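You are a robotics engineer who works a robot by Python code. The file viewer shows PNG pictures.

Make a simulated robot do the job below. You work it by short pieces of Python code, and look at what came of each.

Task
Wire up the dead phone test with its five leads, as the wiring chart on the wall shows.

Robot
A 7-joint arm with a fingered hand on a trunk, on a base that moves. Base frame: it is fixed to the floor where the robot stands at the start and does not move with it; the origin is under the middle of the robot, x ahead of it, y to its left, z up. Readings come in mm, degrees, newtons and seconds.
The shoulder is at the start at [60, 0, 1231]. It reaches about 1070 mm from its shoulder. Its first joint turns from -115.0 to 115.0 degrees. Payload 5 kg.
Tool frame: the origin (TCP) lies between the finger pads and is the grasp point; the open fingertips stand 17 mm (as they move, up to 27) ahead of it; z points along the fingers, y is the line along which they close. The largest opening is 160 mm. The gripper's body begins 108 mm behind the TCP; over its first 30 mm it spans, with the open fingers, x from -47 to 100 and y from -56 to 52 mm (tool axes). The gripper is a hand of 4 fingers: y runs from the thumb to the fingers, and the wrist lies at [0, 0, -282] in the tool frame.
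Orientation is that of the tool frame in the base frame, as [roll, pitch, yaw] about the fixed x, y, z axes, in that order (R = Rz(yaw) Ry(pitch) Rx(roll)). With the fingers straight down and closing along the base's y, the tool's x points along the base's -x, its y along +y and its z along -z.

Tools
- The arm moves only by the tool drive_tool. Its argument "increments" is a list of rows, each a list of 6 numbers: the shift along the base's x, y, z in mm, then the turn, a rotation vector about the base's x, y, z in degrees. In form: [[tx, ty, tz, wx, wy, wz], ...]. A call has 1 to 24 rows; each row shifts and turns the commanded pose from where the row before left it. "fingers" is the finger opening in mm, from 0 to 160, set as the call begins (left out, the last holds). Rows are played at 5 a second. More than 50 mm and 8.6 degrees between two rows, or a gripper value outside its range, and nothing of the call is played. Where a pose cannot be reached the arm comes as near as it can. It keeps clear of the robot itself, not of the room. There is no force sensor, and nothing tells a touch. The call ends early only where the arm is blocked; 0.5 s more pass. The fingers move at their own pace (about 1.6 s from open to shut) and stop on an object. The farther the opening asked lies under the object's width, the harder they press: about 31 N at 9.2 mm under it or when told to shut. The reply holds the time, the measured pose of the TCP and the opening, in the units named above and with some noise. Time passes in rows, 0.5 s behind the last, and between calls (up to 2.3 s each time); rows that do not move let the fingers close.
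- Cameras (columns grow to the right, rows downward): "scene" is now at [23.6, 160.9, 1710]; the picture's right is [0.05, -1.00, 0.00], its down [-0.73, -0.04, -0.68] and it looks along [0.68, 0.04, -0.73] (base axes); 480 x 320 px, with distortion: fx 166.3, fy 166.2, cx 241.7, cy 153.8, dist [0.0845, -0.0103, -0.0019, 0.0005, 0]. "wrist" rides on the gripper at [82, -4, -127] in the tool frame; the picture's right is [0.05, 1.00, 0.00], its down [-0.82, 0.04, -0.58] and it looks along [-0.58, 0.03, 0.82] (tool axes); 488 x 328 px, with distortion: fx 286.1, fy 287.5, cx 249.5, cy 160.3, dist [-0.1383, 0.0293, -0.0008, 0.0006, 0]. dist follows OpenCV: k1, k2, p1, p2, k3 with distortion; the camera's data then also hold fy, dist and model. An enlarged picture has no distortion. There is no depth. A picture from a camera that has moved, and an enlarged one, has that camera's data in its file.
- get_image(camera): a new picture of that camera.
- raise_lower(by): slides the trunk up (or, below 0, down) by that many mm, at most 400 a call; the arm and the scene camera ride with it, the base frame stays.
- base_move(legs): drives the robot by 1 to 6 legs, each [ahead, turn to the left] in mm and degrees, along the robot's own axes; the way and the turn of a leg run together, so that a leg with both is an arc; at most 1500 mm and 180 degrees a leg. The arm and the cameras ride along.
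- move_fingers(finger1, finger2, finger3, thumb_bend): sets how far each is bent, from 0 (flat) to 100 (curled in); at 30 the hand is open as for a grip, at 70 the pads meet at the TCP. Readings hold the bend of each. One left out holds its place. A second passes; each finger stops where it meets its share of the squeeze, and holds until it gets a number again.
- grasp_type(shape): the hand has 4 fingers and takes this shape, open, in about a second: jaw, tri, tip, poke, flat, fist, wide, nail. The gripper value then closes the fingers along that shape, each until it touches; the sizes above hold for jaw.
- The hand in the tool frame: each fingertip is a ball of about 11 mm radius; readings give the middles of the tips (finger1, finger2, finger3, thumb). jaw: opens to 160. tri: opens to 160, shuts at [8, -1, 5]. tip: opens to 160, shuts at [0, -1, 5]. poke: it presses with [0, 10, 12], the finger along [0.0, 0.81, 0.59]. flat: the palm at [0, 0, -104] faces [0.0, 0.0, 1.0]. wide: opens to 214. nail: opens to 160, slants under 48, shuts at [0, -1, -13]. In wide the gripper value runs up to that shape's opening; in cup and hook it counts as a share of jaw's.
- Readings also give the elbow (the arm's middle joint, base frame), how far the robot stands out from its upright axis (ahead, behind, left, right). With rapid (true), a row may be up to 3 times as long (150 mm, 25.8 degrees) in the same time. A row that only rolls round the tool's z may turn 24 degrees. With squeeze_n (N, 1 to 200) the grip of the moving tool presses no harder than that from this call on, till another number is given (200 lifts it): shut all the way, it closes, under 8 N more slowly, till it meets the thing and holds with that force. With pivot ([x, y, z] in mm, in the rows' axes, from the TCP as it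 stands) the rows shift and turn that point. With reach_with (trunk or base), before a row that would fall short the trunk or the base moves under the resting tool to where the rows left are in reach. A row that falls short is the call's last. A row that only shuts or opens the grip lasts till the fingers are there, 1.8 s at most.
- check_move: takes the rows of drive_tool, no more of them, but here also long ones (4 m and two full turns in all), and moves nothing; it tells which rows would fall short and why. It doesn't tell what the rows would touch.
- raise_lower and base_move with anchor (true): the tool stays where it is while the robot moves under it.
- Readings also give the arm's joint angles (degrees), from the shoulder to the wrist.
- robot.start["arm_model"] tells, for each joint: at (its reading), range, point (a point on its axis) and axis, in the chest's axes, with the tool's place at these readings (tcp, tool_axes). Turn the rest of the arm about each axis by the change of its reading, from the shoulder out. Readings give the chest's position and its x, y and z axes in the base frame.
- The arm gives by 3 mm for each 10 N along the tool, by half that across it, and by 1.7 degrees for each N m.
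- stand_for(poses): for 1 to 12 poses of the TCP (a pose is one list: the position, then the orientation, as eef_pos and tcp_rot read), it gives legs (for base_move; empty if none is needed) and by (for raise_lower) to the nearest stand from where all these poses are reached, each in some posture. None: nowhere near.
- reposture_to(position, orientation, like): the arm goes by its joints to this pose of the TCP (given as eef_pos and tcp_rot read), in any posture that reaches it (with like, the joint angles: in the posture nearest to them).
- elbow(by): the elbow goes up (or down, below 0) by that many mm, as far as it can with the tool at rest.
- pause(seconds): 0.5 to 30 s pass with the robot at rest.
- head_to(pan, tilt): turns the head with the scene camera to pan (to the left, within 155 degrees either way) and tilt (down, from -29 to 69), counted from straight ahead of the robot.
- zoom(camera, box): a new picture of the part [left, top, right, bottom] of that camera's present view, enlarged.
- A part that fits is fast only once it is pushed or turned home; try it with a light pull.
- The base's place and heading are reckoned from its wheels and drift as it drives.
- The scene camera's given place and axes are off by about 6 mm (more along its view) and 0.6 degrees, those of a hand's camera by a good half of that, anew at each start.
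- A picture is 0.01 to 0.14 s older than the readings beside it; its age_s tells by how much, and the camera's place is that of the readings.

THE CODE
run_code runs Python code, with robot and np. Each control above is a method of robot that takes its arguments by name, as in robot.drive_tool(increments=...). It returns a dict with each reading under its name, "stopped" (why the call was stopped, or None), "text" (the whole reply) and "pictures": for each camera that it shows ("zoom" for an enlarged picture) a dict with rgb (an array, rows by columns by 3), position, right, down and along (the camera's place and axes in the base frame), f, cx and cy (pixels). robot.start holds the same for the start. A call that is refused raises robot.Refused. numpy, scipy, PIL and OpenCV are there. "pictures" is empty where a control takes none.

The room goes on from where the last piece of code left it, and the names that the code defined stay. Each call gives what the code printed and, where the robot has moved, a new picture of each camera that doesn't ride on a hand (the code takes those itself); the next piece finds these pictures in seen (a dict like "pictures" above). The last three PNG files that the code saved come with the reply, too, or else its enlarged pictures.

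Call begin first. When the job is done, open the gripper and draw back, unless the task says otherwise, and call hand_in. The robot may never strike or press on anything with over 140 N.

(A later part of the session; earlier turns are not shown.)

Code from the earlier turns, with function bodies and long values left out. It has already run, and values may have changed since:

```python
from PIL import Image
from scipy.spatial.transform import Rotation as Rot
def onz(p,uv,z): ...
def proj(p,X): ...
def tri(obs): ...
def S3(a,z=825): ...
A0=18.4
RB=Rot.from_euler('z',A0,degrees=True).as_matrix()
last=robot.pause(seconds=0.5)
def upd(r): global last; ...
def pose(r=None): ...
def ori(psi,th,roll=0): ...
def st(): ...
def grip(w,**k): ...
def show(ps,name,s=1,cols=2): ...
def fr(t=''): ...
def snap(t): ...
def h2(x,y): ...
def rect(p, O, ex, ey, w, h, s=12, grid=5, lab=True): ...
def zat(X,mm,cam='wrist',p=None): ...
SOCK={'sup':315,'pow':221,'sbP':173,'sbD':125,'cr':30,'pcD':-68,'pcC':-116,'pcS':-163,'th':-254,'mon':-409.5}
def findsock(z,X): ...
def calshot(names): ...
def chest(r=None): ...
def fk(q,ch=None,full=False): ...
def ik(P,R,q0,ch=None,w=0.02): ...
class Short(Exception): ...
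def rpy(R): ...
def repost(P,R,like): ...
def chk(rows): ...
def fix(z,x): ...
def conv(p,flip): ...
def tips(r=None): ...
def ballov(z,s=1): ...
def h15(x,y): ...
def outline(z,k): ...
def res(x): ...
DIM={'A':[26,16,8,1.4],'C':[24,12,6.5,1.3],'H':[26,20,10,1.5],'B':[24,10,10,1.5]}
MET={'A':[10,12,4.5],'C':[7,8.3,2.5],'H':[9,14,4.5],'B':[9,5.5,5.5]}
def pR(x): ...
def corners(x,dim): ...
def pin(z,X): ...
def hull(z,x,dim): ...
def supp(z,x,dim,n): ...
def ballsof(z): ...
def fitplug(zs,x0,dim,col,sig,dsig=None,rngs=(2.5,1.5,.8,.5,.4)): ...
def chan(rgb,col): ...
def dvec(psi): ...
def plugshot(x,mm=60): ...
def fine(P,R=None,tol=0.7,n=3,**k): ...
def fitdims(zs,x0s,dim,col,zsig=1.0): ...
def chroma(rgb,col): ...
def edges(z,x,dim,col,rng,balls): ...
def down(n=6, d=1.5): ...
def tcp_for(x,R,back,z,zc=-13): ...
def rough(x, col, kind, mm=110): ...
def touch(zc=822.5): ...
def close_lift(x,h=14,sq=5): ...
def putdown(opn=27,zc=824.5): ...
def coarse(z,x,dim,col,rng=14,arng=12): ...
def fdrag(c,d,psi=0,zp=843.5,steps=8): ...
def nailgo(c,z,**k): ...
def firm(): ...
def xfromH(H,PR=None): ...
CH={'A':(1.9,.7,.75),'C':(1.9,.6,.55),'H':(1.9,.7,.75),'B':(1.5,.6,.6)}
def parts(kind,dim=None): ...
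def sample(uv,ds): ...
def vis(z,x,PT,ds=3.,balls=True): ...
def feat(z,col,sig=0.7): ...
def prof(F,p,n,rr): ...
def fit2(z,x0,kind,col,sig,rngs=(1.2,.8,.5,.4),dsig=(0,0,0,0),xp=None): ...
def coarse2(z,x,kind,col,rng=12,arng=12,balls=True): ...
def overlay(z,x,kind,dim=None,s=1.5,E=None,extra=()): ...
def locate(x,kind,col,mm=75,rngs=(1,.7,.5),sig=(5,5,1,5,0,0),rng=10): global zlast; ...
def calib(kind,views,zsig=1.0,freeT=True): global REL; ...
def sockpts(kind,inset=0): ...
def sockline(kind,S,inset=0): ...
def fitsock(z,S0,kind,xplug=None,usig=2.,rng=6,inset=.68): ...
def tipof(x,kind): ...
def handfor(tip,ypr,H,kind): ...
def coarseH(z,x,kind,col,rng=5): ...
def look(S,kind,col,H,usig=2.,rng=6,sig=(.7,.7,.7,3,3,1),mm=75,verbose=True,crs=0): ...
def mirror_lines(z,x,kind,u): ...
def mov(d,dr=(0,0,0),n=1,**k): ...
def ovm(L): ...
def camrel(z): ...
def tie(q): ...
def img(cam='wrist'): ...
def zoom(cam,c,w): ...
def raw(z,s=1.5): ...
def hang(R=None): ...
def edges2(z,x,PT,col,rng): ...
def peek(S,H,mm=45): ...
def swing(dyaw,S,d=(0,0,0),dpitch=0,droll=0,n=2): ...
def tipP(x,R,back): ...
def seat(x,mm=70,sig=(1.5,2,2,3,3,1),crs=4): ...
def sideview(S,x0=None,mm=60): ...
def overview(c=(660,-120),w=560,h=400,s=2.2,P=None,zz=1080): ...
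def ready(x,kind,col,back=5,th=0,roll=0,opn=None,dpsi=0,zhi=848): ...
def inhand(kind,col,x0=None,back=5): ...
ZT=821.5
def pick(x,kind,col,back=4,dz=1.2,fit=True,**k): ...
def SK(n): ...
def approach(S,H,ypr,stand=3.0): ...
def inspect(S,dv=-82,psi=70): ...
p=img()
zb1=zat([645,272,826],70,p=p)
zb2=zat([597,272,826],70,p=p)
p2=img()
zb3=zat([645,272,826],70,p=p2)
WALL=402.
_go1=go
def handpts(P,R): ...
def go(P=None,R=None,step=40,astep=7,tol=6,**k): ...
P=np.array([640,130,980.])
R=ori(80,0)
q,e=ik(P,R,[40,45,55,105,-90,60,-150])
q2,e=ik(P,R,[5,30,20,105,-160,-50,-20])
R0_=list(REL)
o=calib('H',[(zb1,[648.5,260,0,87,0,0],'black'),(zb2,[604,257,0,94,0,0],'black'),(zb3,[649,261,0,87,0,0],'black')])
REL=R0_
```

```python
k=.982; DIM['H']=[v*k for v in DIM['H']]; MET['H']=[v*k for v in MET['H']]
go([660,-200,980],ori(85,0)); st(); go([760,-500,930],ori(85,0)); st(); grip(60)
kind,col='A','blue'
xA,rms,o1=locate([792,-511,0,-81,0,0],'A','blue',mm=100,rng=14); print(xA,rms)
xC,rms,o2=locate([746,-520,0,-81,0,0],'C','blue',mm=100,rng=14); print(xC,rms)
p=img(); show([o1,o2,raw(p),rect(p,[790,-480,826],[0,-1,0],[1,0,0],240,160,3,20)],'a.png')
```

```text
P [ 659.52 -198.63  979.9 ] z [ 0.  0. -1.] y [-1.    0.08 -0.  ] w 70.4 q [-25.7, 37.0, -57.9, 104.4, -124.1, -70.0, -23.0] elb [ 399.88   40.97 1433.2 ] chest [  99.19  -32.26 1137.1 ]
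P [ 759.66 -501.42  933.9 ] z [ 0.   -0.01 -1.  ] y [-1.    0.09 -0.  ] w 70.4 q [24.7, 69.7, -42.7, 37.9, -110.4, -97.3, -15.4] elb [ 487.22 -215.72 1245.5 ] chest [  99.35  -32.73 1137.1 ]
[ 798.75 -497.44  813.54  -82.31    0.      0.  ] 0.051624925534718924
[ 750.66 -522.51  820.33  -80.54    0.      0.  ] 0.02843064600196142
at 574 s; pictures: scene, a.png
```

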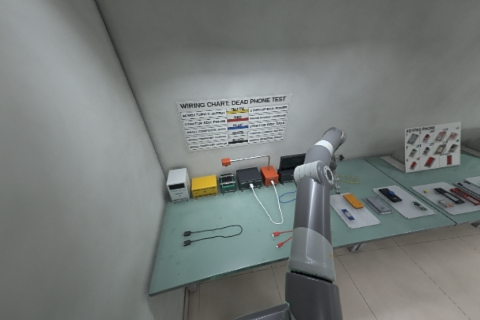

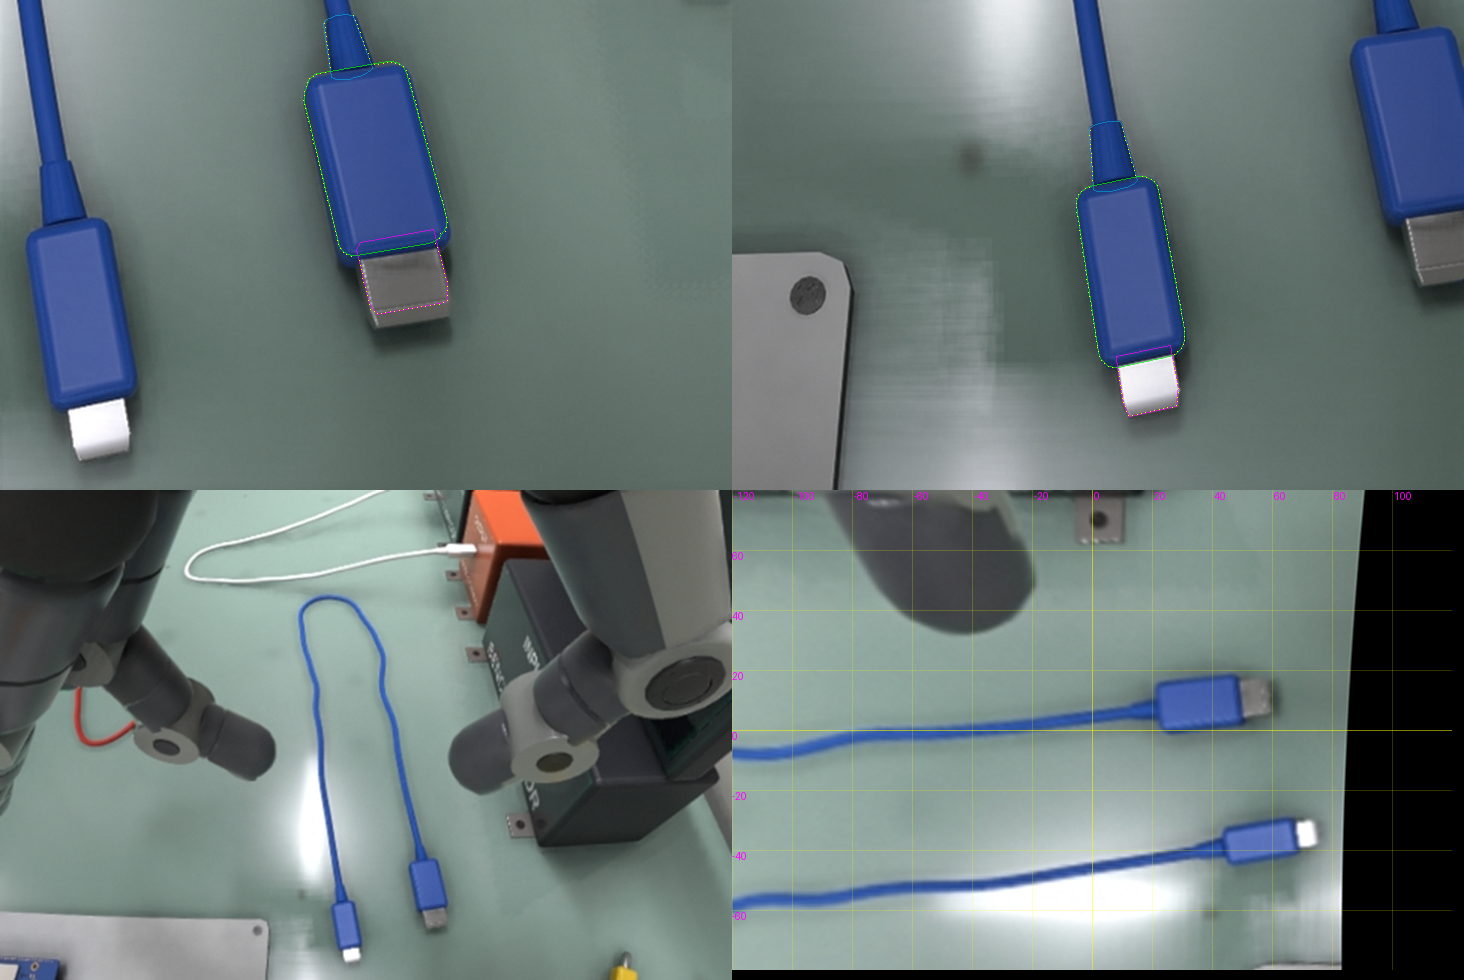

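```python
def locate(x,kind,col,mm=75,rngs=(1,.7,.5),sig=(5,5,.3,5,0,0),rng=10):
    x=np.array(x,float); x[2]=ZT+DIM[kind][2]/2; x[4:]=0
    z=plugshot(x,mm); x=coarse2(z,x,kind,col,rng); x1,_,rms,E=fit2(z,x,kind,col,[5,5,0,5,0,0],rngs=(1.2,.8))
    x1,_,rms,E=fit2(z,x1,kind,col,list(sig),rngs=rngs[1:])
    global zlast; zlast=z
    return x1,rms,overlay(z,x1,kind,E=E)
grip(28)
pick([797,-502,0,-82,0,0],'A','blue',back=12,dpsi=163,fit=False,opn=28); st()
```

```text
Traceback (most recent call last):
  File "code83", line 5, in pick
    x,o=ready(x,kind,col,back=back,**k)
        ~~~~~^^^^^^^^^^^^^^^^^^^^^^^^^^
  File "code78", line 6, in ready
    if pose()[0][2]>875: go(tcp_for(x,R,back,875),R)
                         ~~^^^^^^^^^^^^^^^^^^^^^^^^^
  File "code93", line 13, in go
    r=_go1(P,R,step,astep,tol,**k)
  File "code19", line 13, in go
    if c: raise Short(c)
          ^^^^^^^^^^^^^^
Short: row 2 (row 2: the arm is stretched; short by 31.0 mm and 2.0 degrees; no clear posture reaches the last pose from here; it does with the base 100.0 mm ahead and 0.0 to the left; it does with the tool turned by [5.0, -30.0, 0.0] degrees about the base axes; with reach_with the robot looks for a place from which the rows are in reach)
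at 575 s; pictures: scene
```

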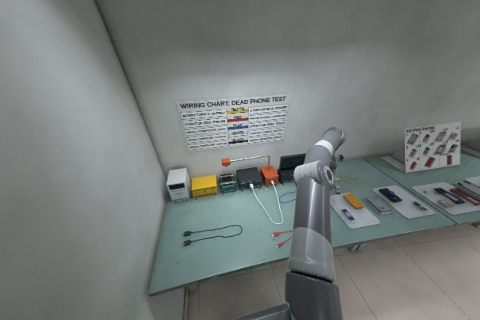

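```python
go([620,-300,1000],ori(85,0)); grip(160); go([520,-150,1000],ori(175,0)); st(); a=img()
go([520,-300,1000],ori(200,0)); b=img()
upd(robot.head_to(pan=-50,tilt=62)); s1=img('scene'); upd(robot.head_to(pan=-110,tilt=55)); s2=img('scene'); upd(robot.head_to(pan=-12,tilt=35))
show([a,b,s1,s2],'a.png',1.6)
```

```text
P [ 522.18 -148.31  998.5 ] z [-0.  0. -1.] y [-0.09 -1.   -0.  ] w 160.0 q [-35.4, 7.3, -55.0, 128.9, -157.1, -55.4, -95.6] elb [ 235.44  -16.46 1516.6 ] chest [  99.35  -32.42 1137.1 ]
at 588 s; pictures: scene, a.png
```

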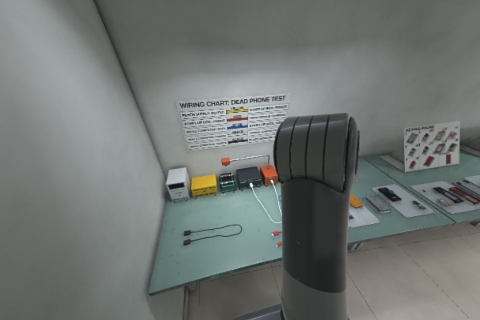

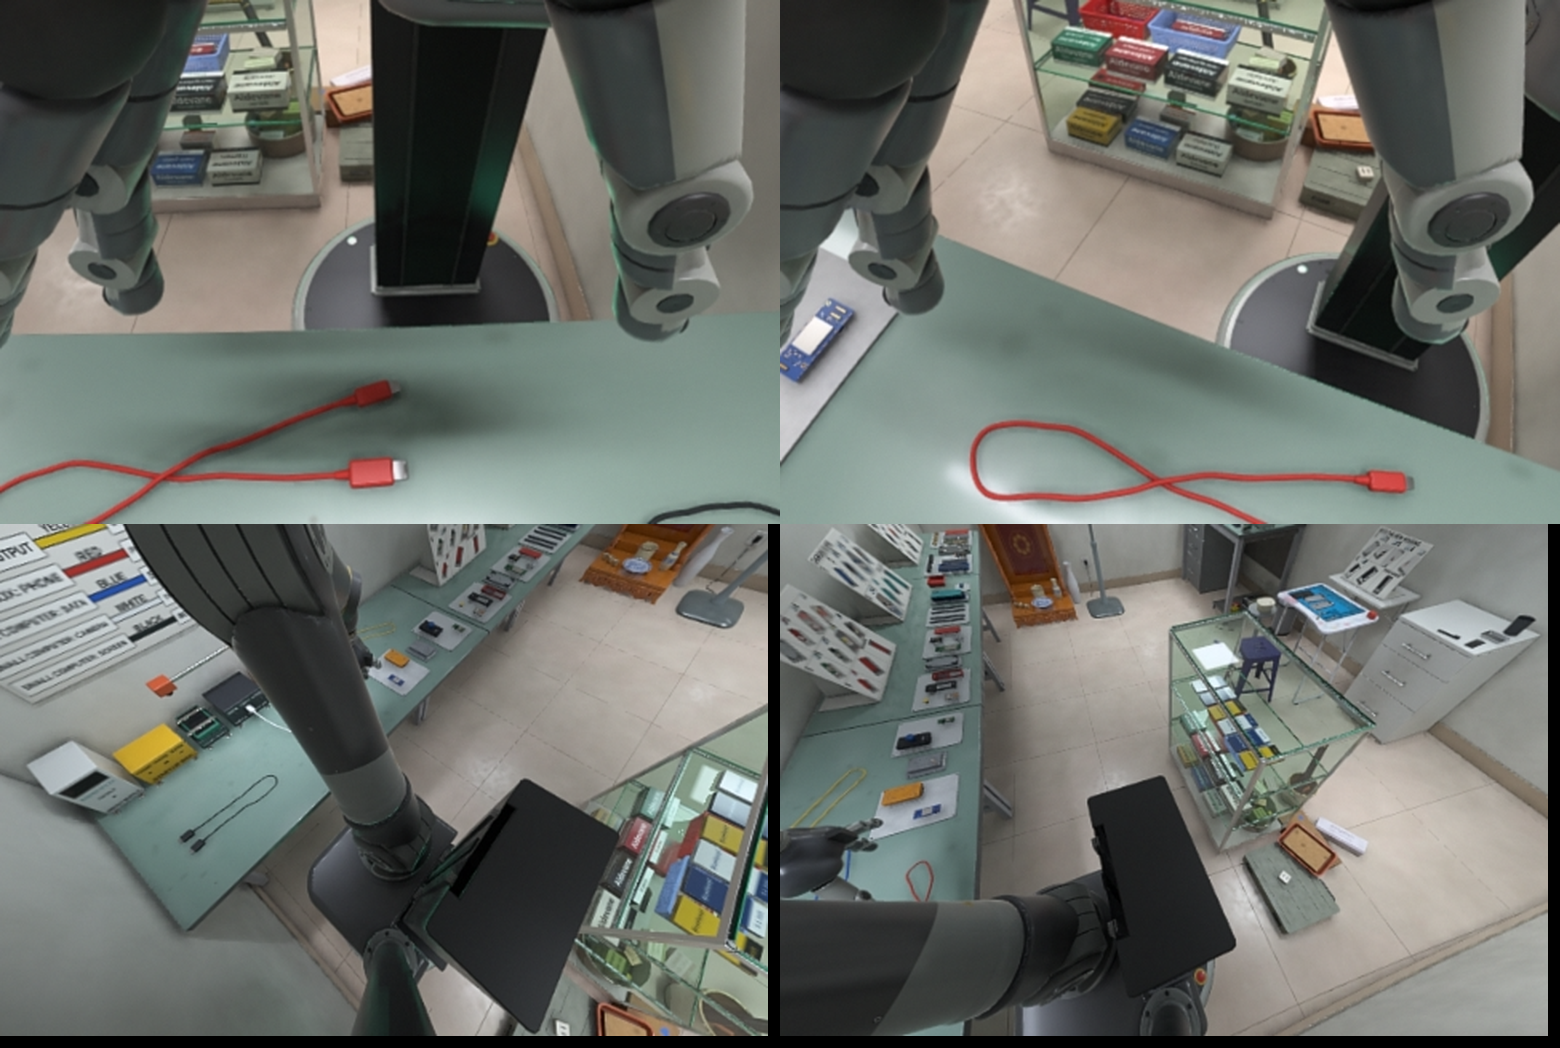

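```python
def h16(x,y): return ((x%780+.5)/1.6-.5,(y%524+.5)/1.6-.5)
print('right foot',onz(s1,h16(418,724),0),onz(s2,h16(1010,815),0),onz(s2,h16(1000,690),0))
print('left foot',onz(s1,h16(268,882),0))
print('cabinet',onz(s2,h16(1224,848),0),onz(s2,h16(1172,752),0),onz(a,h16(320,205),0),onz(b,h16(1050,152),0))
print('column',tri([(a,h16(375,293)),(b,h16(1310,330))]),tri([(a,h16(479,290)),(b,h16(1416,365))]))
print('edge',onz(a,h16(30,335),ZT),onz(a,h16(700,316),ZT))
print('cabinet top',tri([(s1,h16(583,806)),(s2,h16(1262,760))]))
z=zoom('scene',proj(img('scene'),[520,-700,300]),160); show([z],'a.png',1.5)
```

```text
right foot [  696.04 -1029.77     0.  ] [  692.29 -1024.61     0.  ] [  718.75 -2343.9      0.  ]
left foot [682.99 361.75   0.  ]
cabinet [-501.6  -344.01    0.  ] [ -474.02 -1154.17     0.  ] [-459.82 -314.88    0.  ] [ -452.62 -1163.25     0.  ]
column (array([  43.32, -141.77,  241.78]), [2.34, 2.34]) (array([ 36.08, 101.2 , 237.39]), [5.7, 5.7])
edge [ 445.17 -427.43  821.5 ] [444.02 117.99 821.5 ]
cabinet top (array([ 110.  ,  139.45, 1718.6 ]), [22.87, 22.87])
at 588 s; pictures: a.png
```

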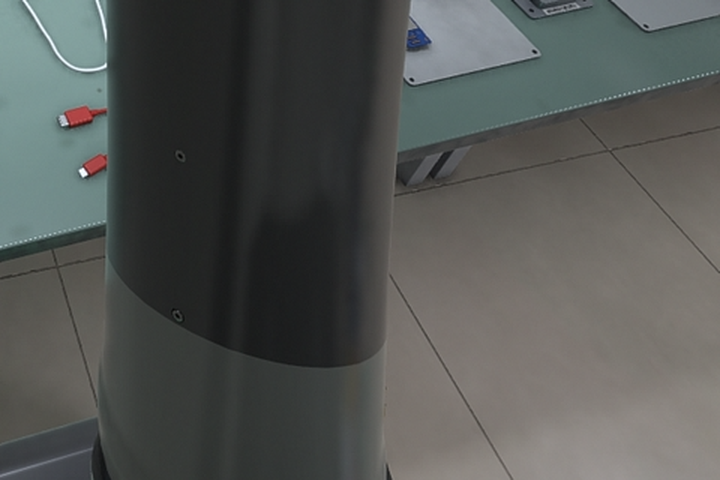

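```python
import inspect as _insp, types
names=[k for k,v in globals().items() if isinstance(v,types.FunctionType)]
print(A0, last.keys())
print(last['text'])
p=img('scene'); show(p,'a.png',s=2.5)
o=rect(p,[700,-250,823],[0,-1,0],[1,0,0],1400,600,1.0,50); Image.fromarray(o).save('b.png')
```

```text
18.4 dict_keys(['stopped', 'text', 't', 'eef_pos', 'tcp_rot', 'width', 'shape', 'bend', 'fingertips', 'joint angles', 'elbow', 'trunk travel left (down, up)', 'robot x, y, heading', 'stands out', 'chest position', 'chest axes', 'head pan, tilt', 'pictures'])
t: 588.0
eef_pos: [588.0, -121.5, 1002.4]
tcp_rot: [180.0, -0.1, 38.3]
width: 160.0
shape: nail
bend: [1.0, 30.0, 1.0, 29.0]
fingertips: [[30.1, 125.0, -14.9], [0.2, 90.8, 6.3], [-30.2, 124.8, -15.2], [0.3, -93.2, 4.6]]
joint angles: [-9.3, 18.6, -51.9, 117.7, -144.9, -60.8, -146.8]
elbow: [307.9, 59.7, 1495.7]
trunk travel left (down, up): [-747.0, 243.0]
robot x, y, heading: [102.4, 0.1, 18.3]
stands out: [524.0, 302.0, 345.0, 410.0]
chest position: [104.5, 0.3, 1136.9]
chest axes: [[0.9507, 0.31, -0.0001], [-0.31, 0.9507, 0.0], [0.0001, 0.0, 1.0]]
head pan, tilt: [-12.1, 35.1]
at 588 s; pictures: a.png, b.png
```

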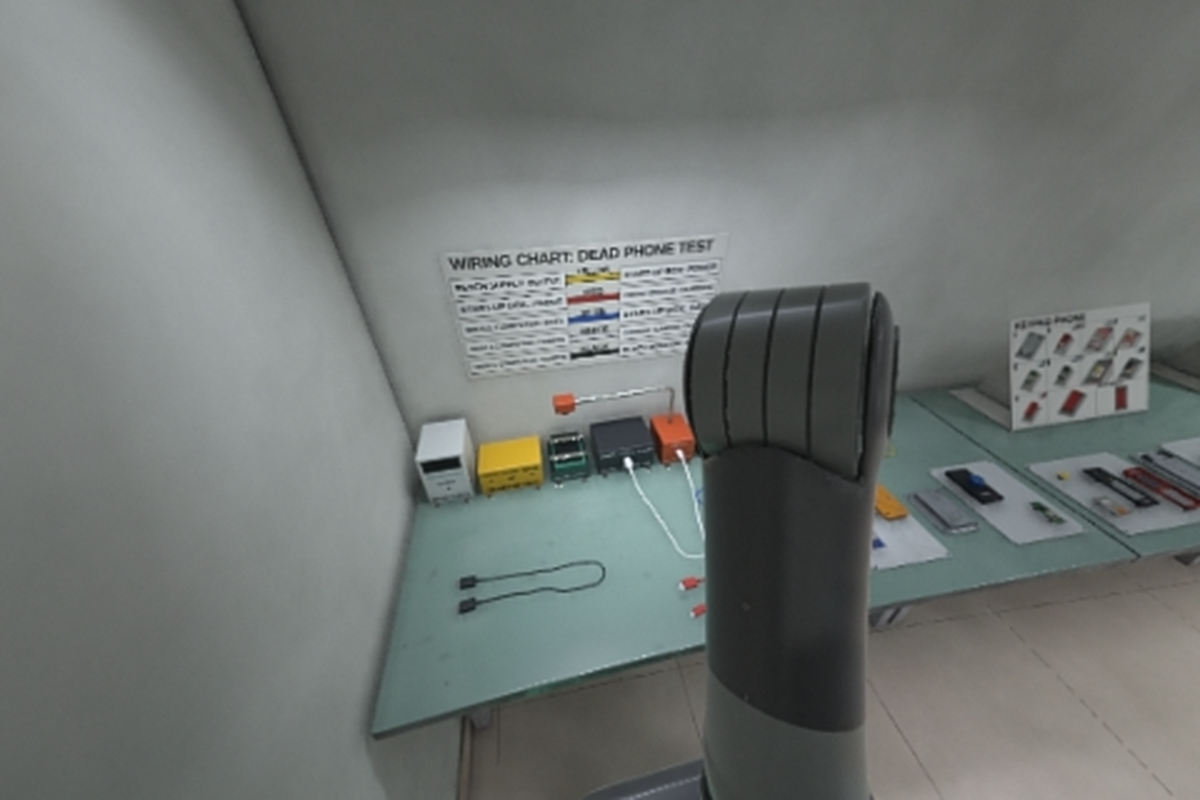

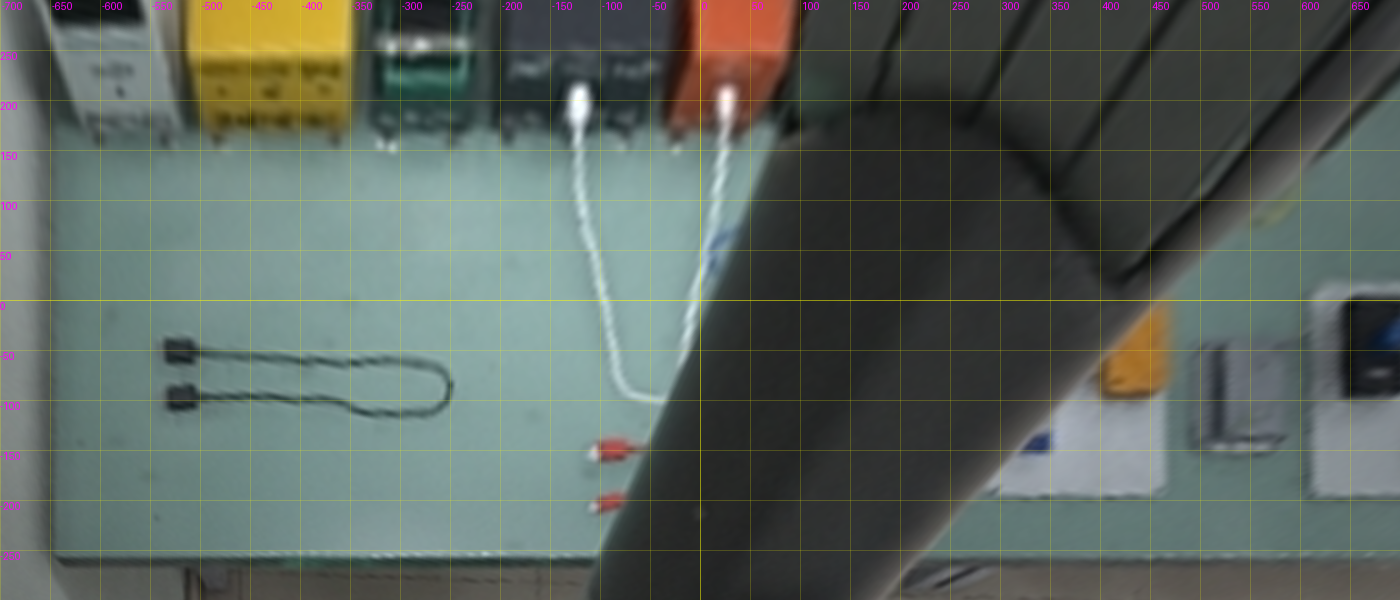

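```python
r=upd(robot.base_move(legs=[[0,-36.9],[170,0],[0,36.9]])); print(r['text']); st()
print(RB.T@np.r_[last['robot x, y, heading'][:2],0])
```

```text
t: 593.0
eef_pos: [753.1, -175.9, 1001.6]
tcp_rot: [180.0, -0.1, 38.8]
width: 160.0
shape: nail
bend: [1.0, 30.0, 1.0, 29.0]
fingertips: [[30.1, 125.0, -14.9], [0.2, 90.8, 6.3], [-30.2, 124.8, -15.2], [0.3, -93.2, 4.6]]
joint angles: [-9.1, 18.8, -51.8, 117.7, -144.9, -60.7, -146.9]
elbow: [470.5, 2.5, 1496.9]
trunk travel left (down, up): [-747.0, 243.0]
robot x, y, heading: [267.0, -59.2, 18.5]
stands out: [523.0, 302.0, 345.0, 411.0]
chest position: [268.8, -56.2, 1138.1]
chest axes: [[0.9483, 0.3173, 0.0], [-0.3173, 0.9483, 0.0003], [0.0001, -0.0002, 1.0]]
head pan, tilt: [-12.1, 35.1]
P [ 659.08 -404.62 1001.6 ] z [ 0.  0. -1.] y [ 0.35 -0.94  0.  ] w 160.0 q [-9.1, 18.8, -51.8, 117.7, -144.9, -60.7, -146.9] elb [ 447.24 -146.14 1496.9 ] chest [ 237.32 -138.17 1138.1 ]
[ 234.66 -140.45    0.  ]
at 593 s; pictures: scene
```

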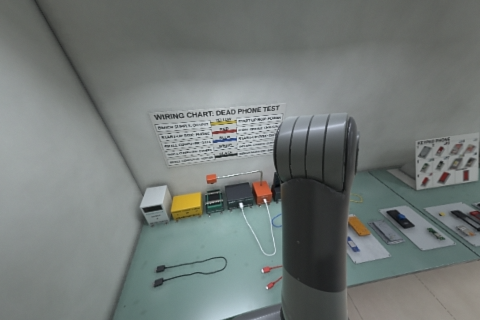

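```python
go([640,-400,1000],ori(100,0)); go([660,-400,1000],ori(0,0)); st()
p1=img()
o=rect(p1,[790,-450,826],[0,-1,0],[1,0,0],500,360,2.4,50); Image.fromarray(o).save('a.png')
go([740,-400,930],ori(0,10)); 
S0=SK('mon'); z1=zat(S0,60); 
S1,r1,n1=fitsock(z1,S0,'H',None,0.01,12); print(S1,r1,n1)
go([740,-330,930],ori(-10,10)); z2=zat(S0,60); S2,r2,n2=fitsock(z2,S0,'H',None,0.01,12); print(S2,r2,n2)
print(tri([(z1,pin(z1,S1)),(z2,pin(z2,S2))]))
show([overlay(z1,np.r_[S0-500,0,0,0],'H',extra=[sockline('H',S1)]),overlay(z2,np.r_[S0-500,0,0,0],'H',extra=[sockline('H',S2)])],'b.png')
```

```text
P [ 660.12 -400.23  998.7 ] z [ 0. -0. -1.] y [-0.  1. -0.] w 160.0 q [-28.2, 41.2, -82.3, 117.8, -112.4, -76.1, 35.7] elb [ 543.69  -52.29 1423.  ] chest [ 237.29 -137.95 1137.8 ]
[ 864.8  -413.59  869.26] 0.026917201002561147 144
[ 864.8  -411.92  868.28] 0.02340833160438746 144
(array([ 869.62, -413.85,  865.09]), [0.36, 0.36])
at 602 s; pictures: scene, a.png, b.png
```

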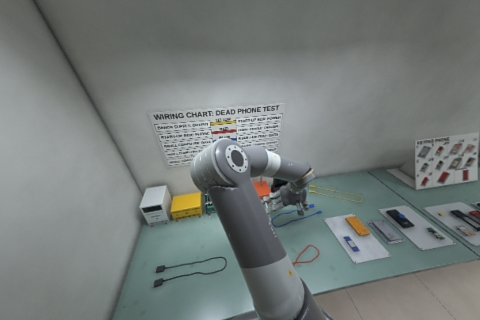

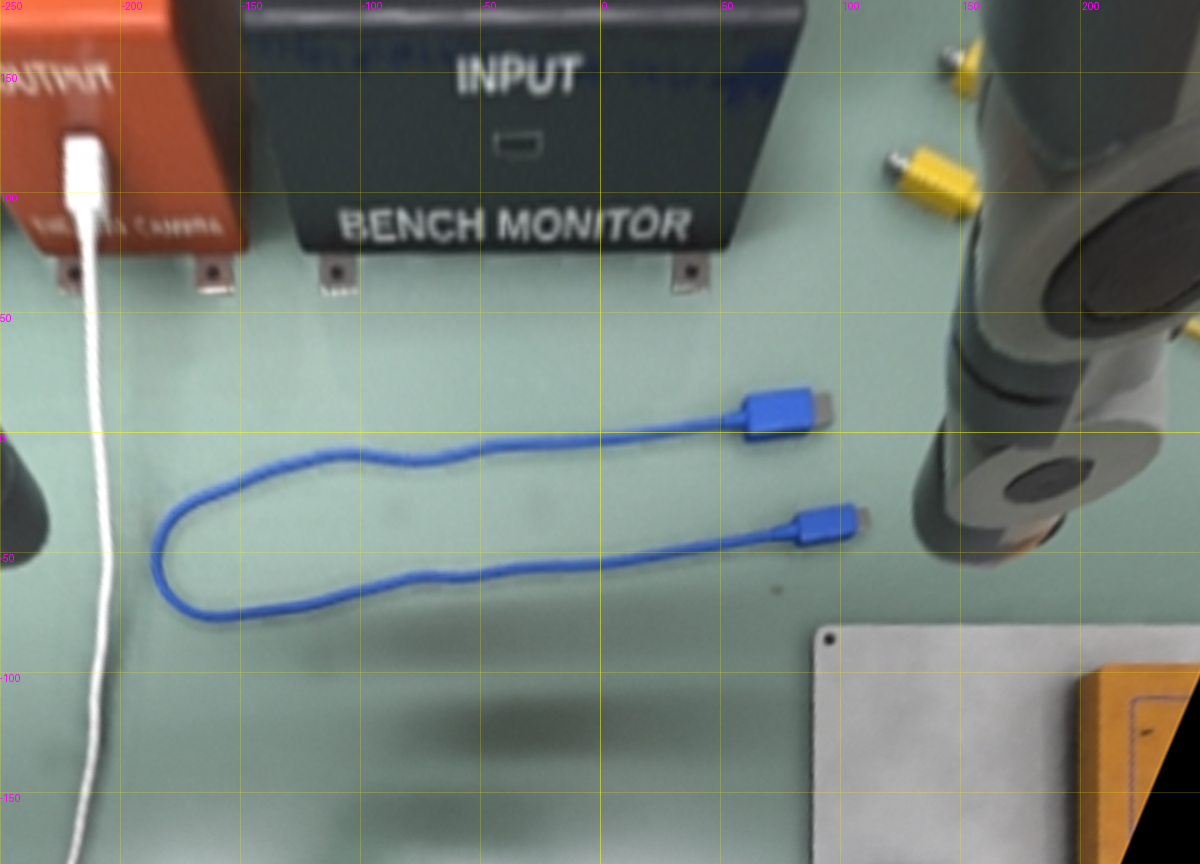

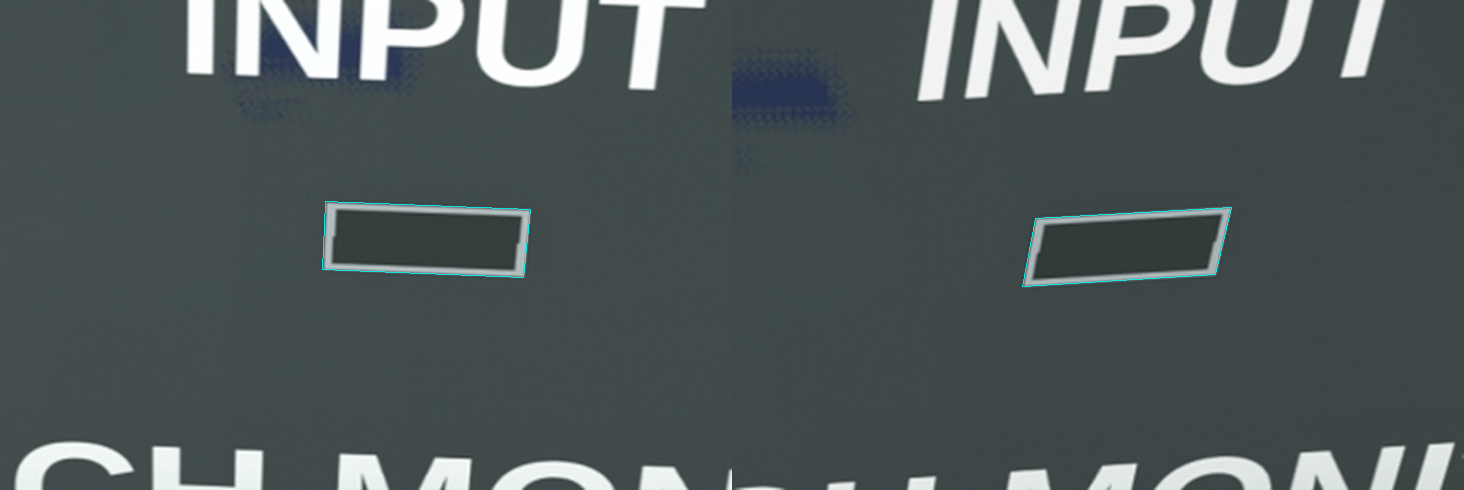

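```python
go([790,-413,905],ori(0,25)); S0=np.array([865,-413.6,869]); z1=zat(S0,24); S1,r1,n1=fitsock(z1,S0,'H',None,0.01,5); print(S1,r1,n1)
o=rect(z1,S1,[0,-1,0],[0,0,1],22,12,40,0)
show([raw(z1),o],'a.png')
```

```text
[ 865.  -414.1  866.9] 0.023397328354935132 144
at 604 s; pictures: scene, a.png
```

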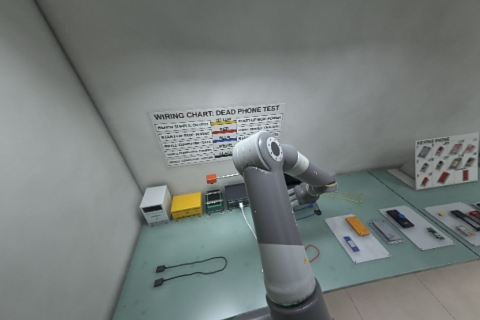

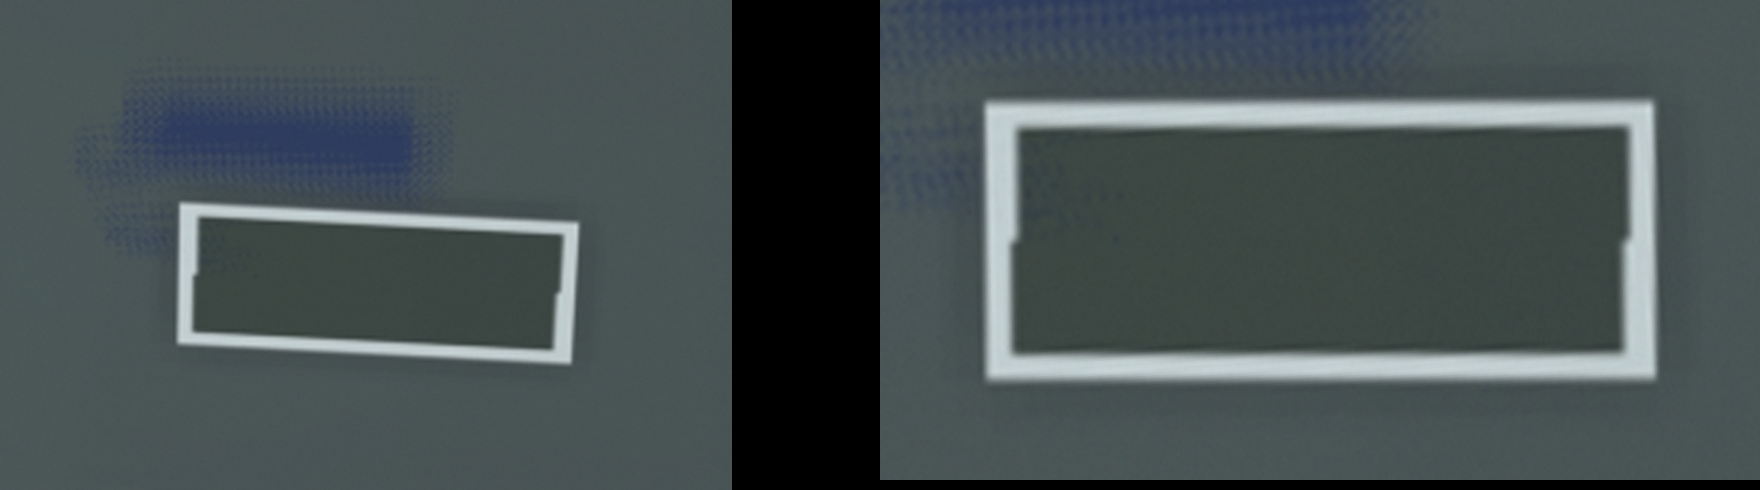

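```python
for k in SOCK: SOCK[k]-=4.5
WALL=397
kind,col='A','blue'
go([760,-440,930],ori(20,0)); go([790,-515,930],ori(84,0)); st()
pick([796.3,-510.4,0,-84,0,0],'A','blue',back=12,dpsi=168,fit=False,opn=28); st()
```

```text
P [ 789.02 -512.98  928.7 ] z [ 0. -0. -1.] y [-0.99  0.1  -0.  ] w 160.0 q [1.0, 55.0, -58.2, 86.6, -108.4, -78.5, -40.5] elb [ 626.02 -177.37 1344.9 ] chest [ 236.15 -139.47 1139.6 ]
loc [ 796.9  -506.49  822.97  -83.09    0.      0.  ] 0.03277523089433549
loc [ 796.27 -507.43  826.32  -83.02    0.      0.  ] 0.04542111133073501 off [0.21 0.37]
touch z 820.4 roll 0.3
shut nail 8.8 [[29.6, 113.7, -5.6], [0.3, 13.1, -11.8], [-30.6, 108.4, -2.4], [0.3, -20.6, -13.7]] [12.0, 73.0, 16.0, 57.0]
lift nail 7.6 [[29.8, 100.2, 1.1], [-0.1, 12.7, -10.7], [-29.9, 101.2, 1.8], [0.2, -18.6, -12.6]] [23.0, 73.0, 22.0, 58.0]
firm w=4.6 fingers 133.5 [[29.9, 126.1, -15.2], [-0.1, 13.2, -11.0], [-30.2, 127.4, -16.8], [0.5, -18.3, -11.6]] [0.0, 73.0, 0.0, 58.0]
P [ 799.27 -519.87  845.9 ] z [-0.01  0.   -1.  ] y [-1.    0.09  0.01] w 133.5 q [4.0, 62.7, -53.8, 84.4, -105.6, -72.4, -44.5] elb [ 646.14 -193.86 1297.8 ] chest [ 236.28 -139.41 1139.6 ]
at 622 s; pictures: scene, a.png
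```

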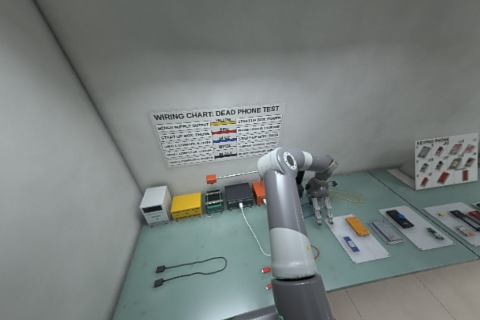

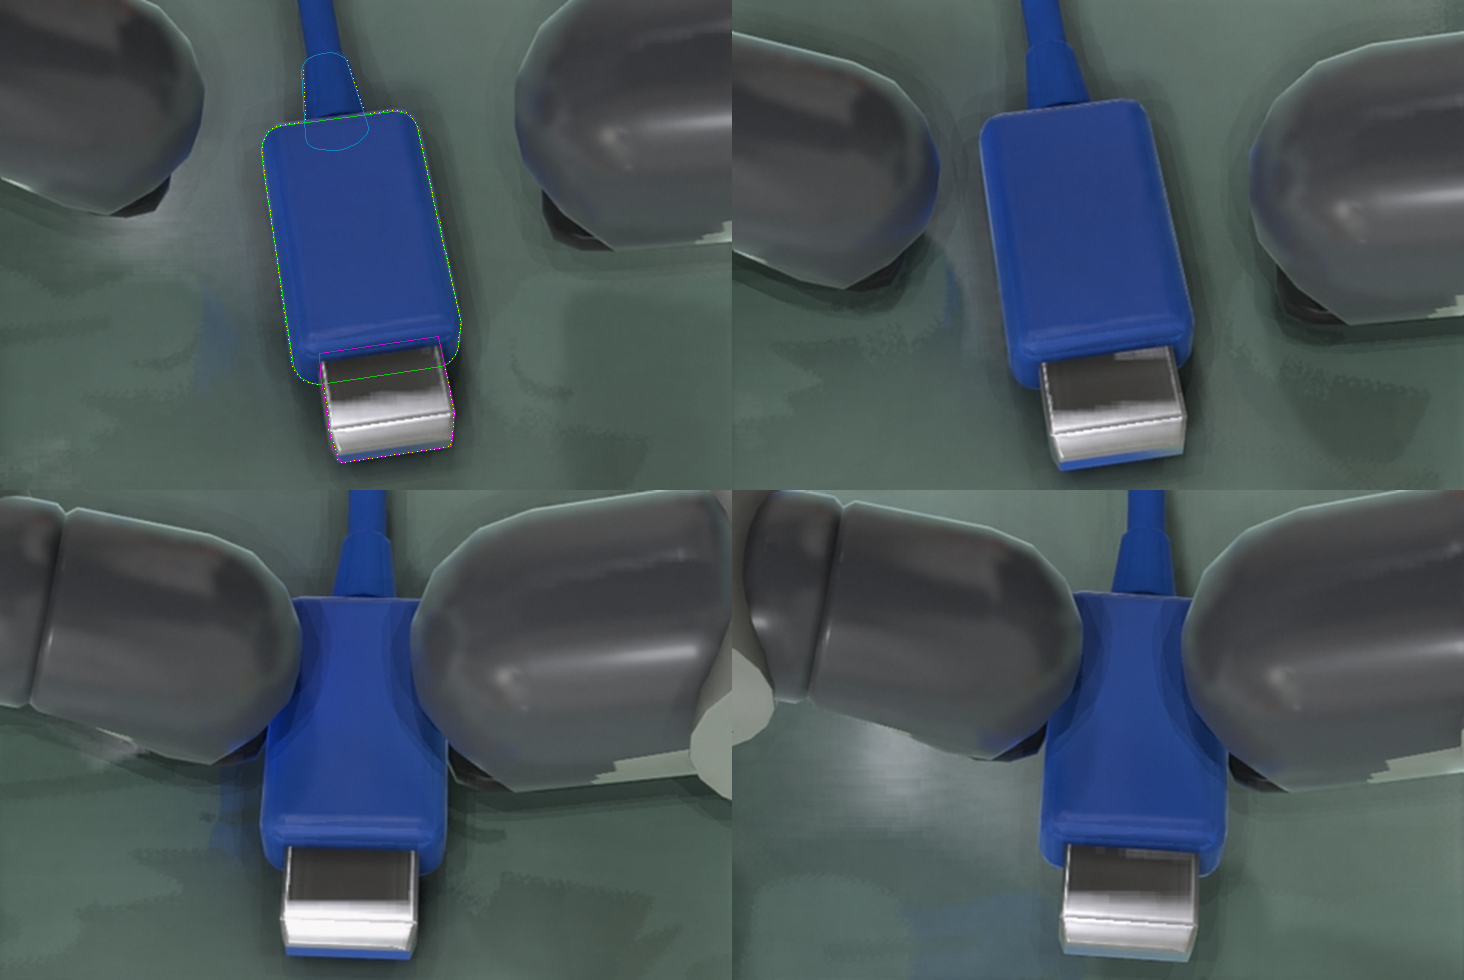

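```python
go([795,-515,900],ori(90,0),step=25); go([760,-490,1010],ori(120,0),step=25); go([700,-440,1130],ori(170,0),step=25); st()
p=img('scene'); z=zat(np.array([720,-330,880.]),520,'scene',p); show([raw(z,2.4)],'a.png'); w=img(); show(w,'b.png',s=1.5)
```

```text
P [ 699.67 -438.47 1128.6 ] z [ 0.  0. -1.] y [-0.17 -0.98 -0.  ] w 133.5 q [-14.6, 22.3, -64.4, 98.0, -133.4, -87.2, -109.0] elb [ 462.82 -134.78 1485.2 ] chest [ 236.21 -138.96 1136.1 ]
at 627 s; pictures: scene, a.png, b.png
```

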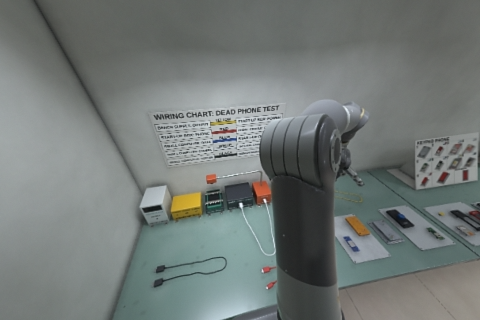

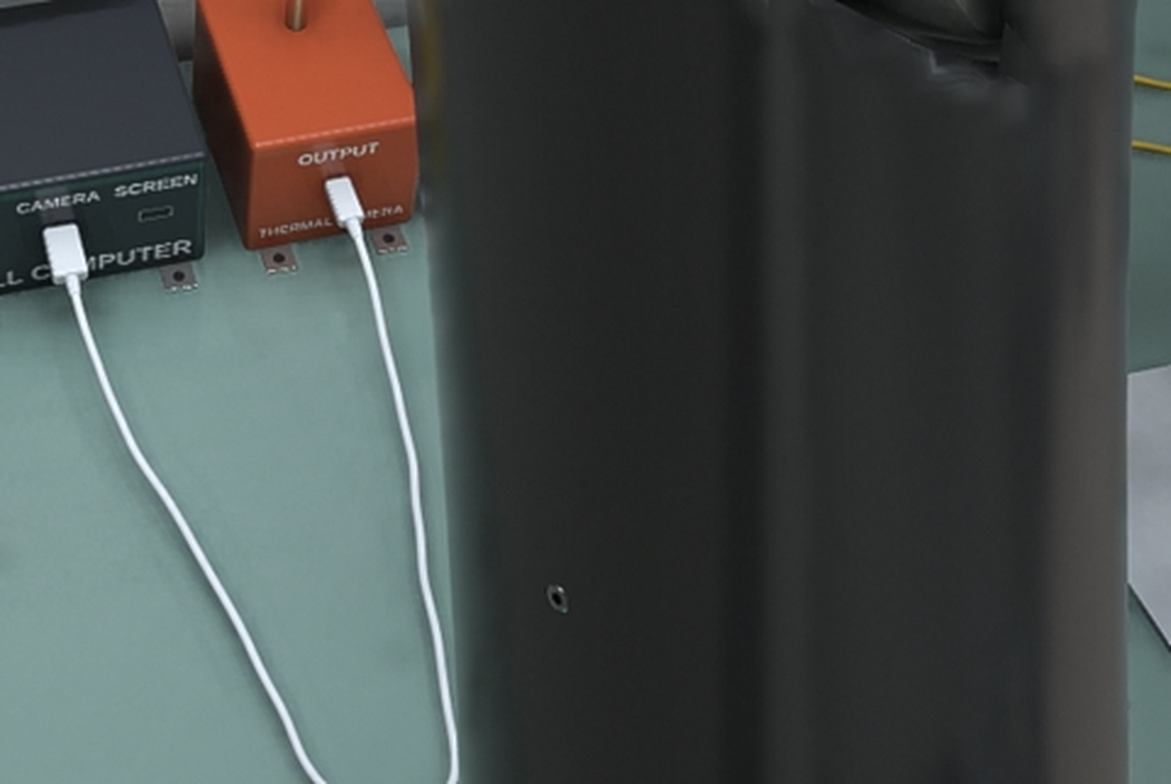

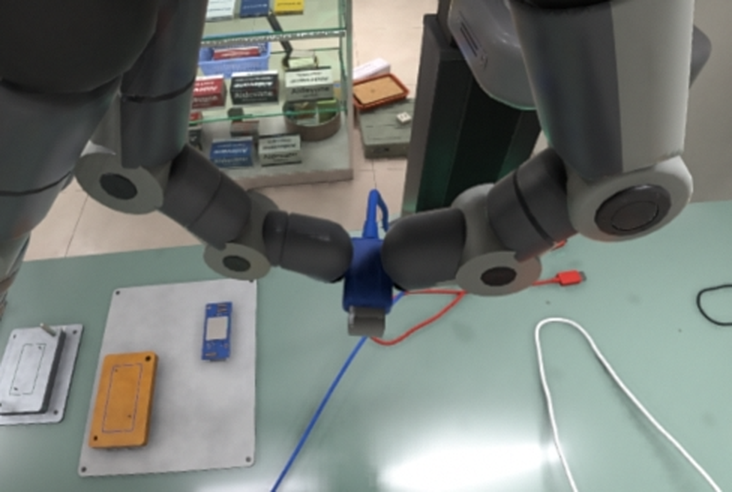

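```python
go([720,-250,1100],ori(205,0),step=25); go([710,-60,1000],ori(230,0),step=25); go([690,95,910],ori(240,0),step=25); st()
p=img('scene'); z=zat(np.array([680,-220,830.]),750,'scene',p); show([raw(z,2.4)],'a.png'); w=img(); show(w,'b.png',s=1.5)
```

```text
P [690.46  95.23 909.8 ] z [-0. -0. -1.] y [ 0.87 -0.5  -0.  ] w 133.6 q [-59.8, 26.7, -33.5, 119.3, -145.4, -46.9, -126.1] elb [ 416.14   25.87 1468.3 ] chest [ 235.83 -139.15 1135.8 ]
at 634 s; pictures: scene, a.png, b.png
```

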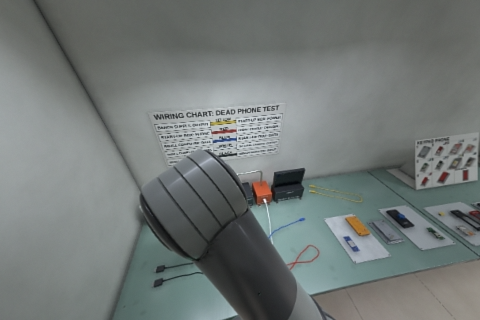

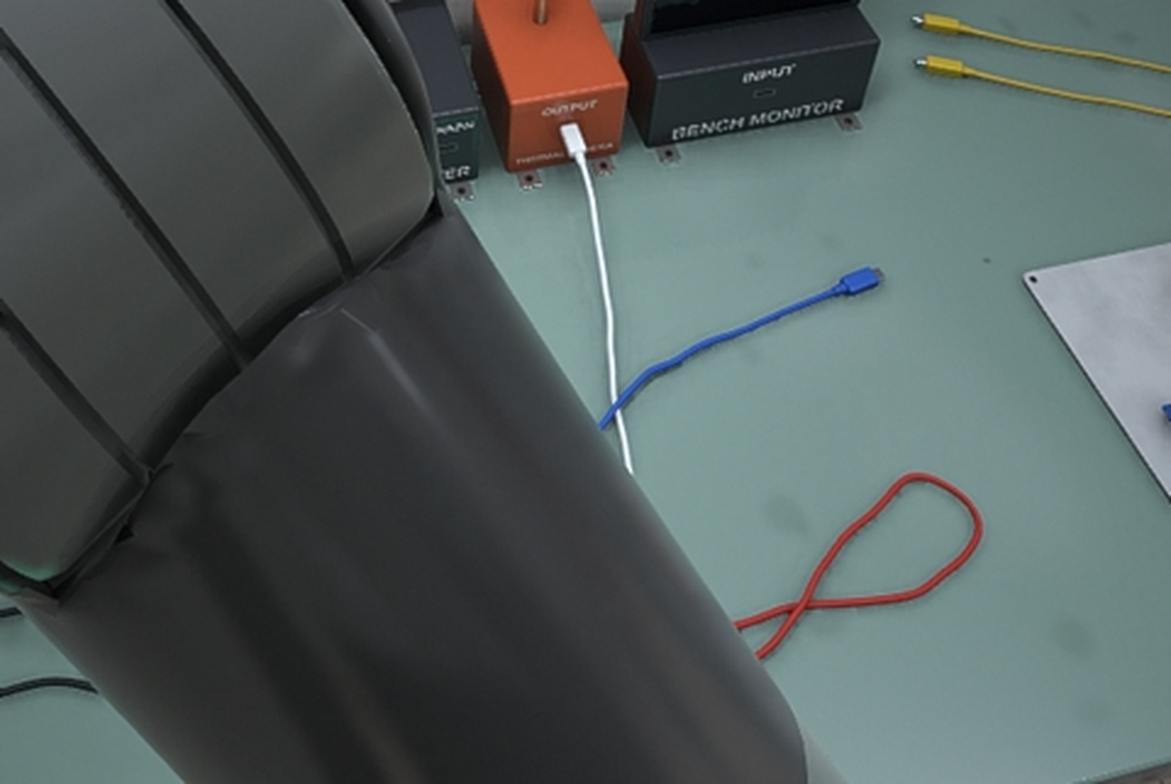

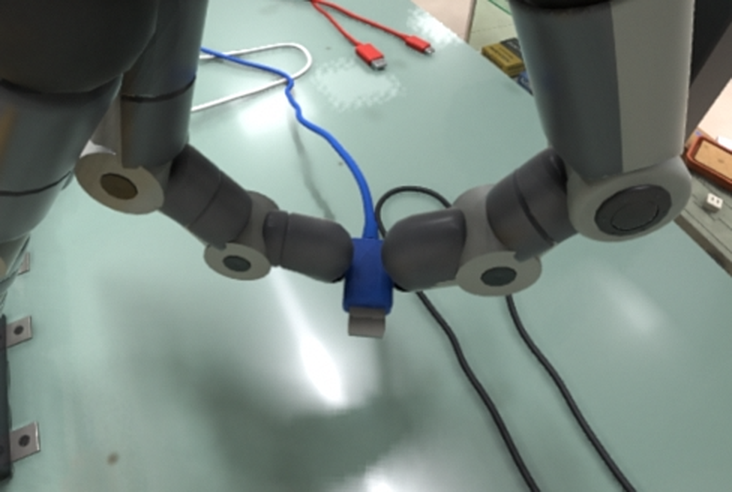

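```python
go([712,88,850],ori(236,0),step=15); putdown(28,823.5); fr()
x,rms,o=locate(np.array([706,78,0,56,0,0.]),'A','blue'); print(x,rms)
go([712,88,900],ori(236,0)); go([712,88,900],ori(140,0)); go([712,88,900],ori(x[3],0)); st()
show([o],'a.png')
```

```text
touch z 824.1 roll -0.3
 nail 29.2 [[29.8, 124.4, -15.1], [0.5, 24.8, -11.8], [-29.4, 125.1, -15.1], [0.3, -26.6, -13.8]] [1.0, 68.0, 1.0, 53.0]
[707.57  78.04 825.78  70.12   0.     0.  ] 0.0740174466047199
P [711.55  86.73 899.5 ] z [-0. -0. -1.] y [-0.94  0.34  0.  ] w 29.2 q [-77.1, 42.7, -60.6, 116.8, -114.6, -59.9, 24.5] elb [ 391.1   123.57 1407.9 ] chest [ 237.16 -138.65 1138.3 ]
at 646 s; pictures: scene, a.png
```

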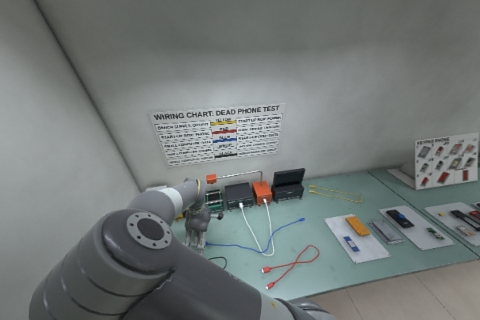

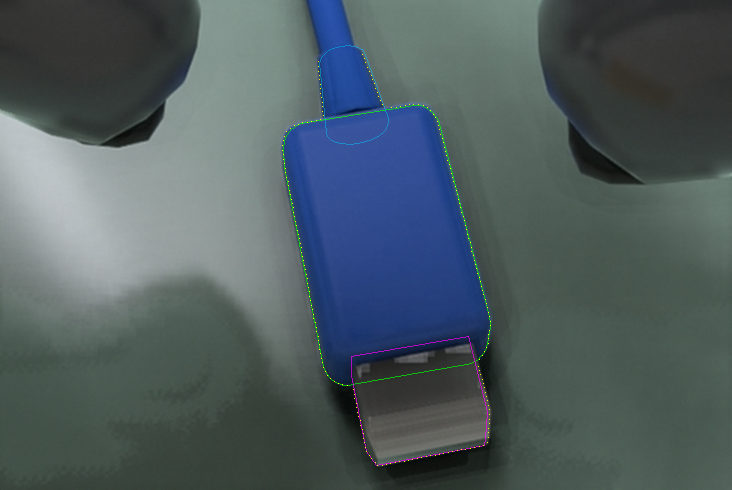

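```python
H=pick(x,'A','blue',back=3.5); st()
```

```text
loc [708.28  77.05 826.39  70.55   0.     0.  ] 0.028571125028531902
loc [707.19  76.62 826.22  70.76   0.     0.  ] 0.020419259997393 off [-0.97 -0.39]
loc [707.31  78.2  826.33  70.54   0.     0.  ] 0.022520415103705116 off [ 0.24 -0.65]
touch z 823.2 roll 0.3
shut nail 8.3 [[29.9, 110.6, -3.2], [-0.6, 12.8, -12.3], [-30.4, 113.2, -6.4], [0.3, -18.7, -13.0]] [15.0, 73.0, 10.0, 58.0]
lift nail 8.3 [[29.7, 99.7, 2.3], [-0.6, 12.8, -12.3], [-29.9, 103.8, -0.1], [0.3, -18.7, -13.0]] [23.0, 73.0, 19.0, 58.0]
firm w=4.8 fingers 134.0 [[29.9, 127.7, -16.2], [0.0, 13.1, -10.7], [-30.1, 125.6, -16.7], [0.3, -18.7, -13.0]] [0.0, 73.0, 0.0, 58.0]
in hand rear [ 3.25 -2.93  0.24] tip [-34.03  -2.63  -0.58] yaw,pitch,roll [0.46 1.25 3.53] rms 0.032
P [707.45  79.14 846.7 ] z [-0.  0. -1.] y [-0.94  0.33  0.  ] w 134.0 q [-73.3, 47.1, -55.4, 118.6, -109.1, -54.2, 16.3] elb [ 409.31  133.   1383.6 ] chest [ 237.   -138.49 1137.9 ]
at 659 s; pictures: scene, a.png
```

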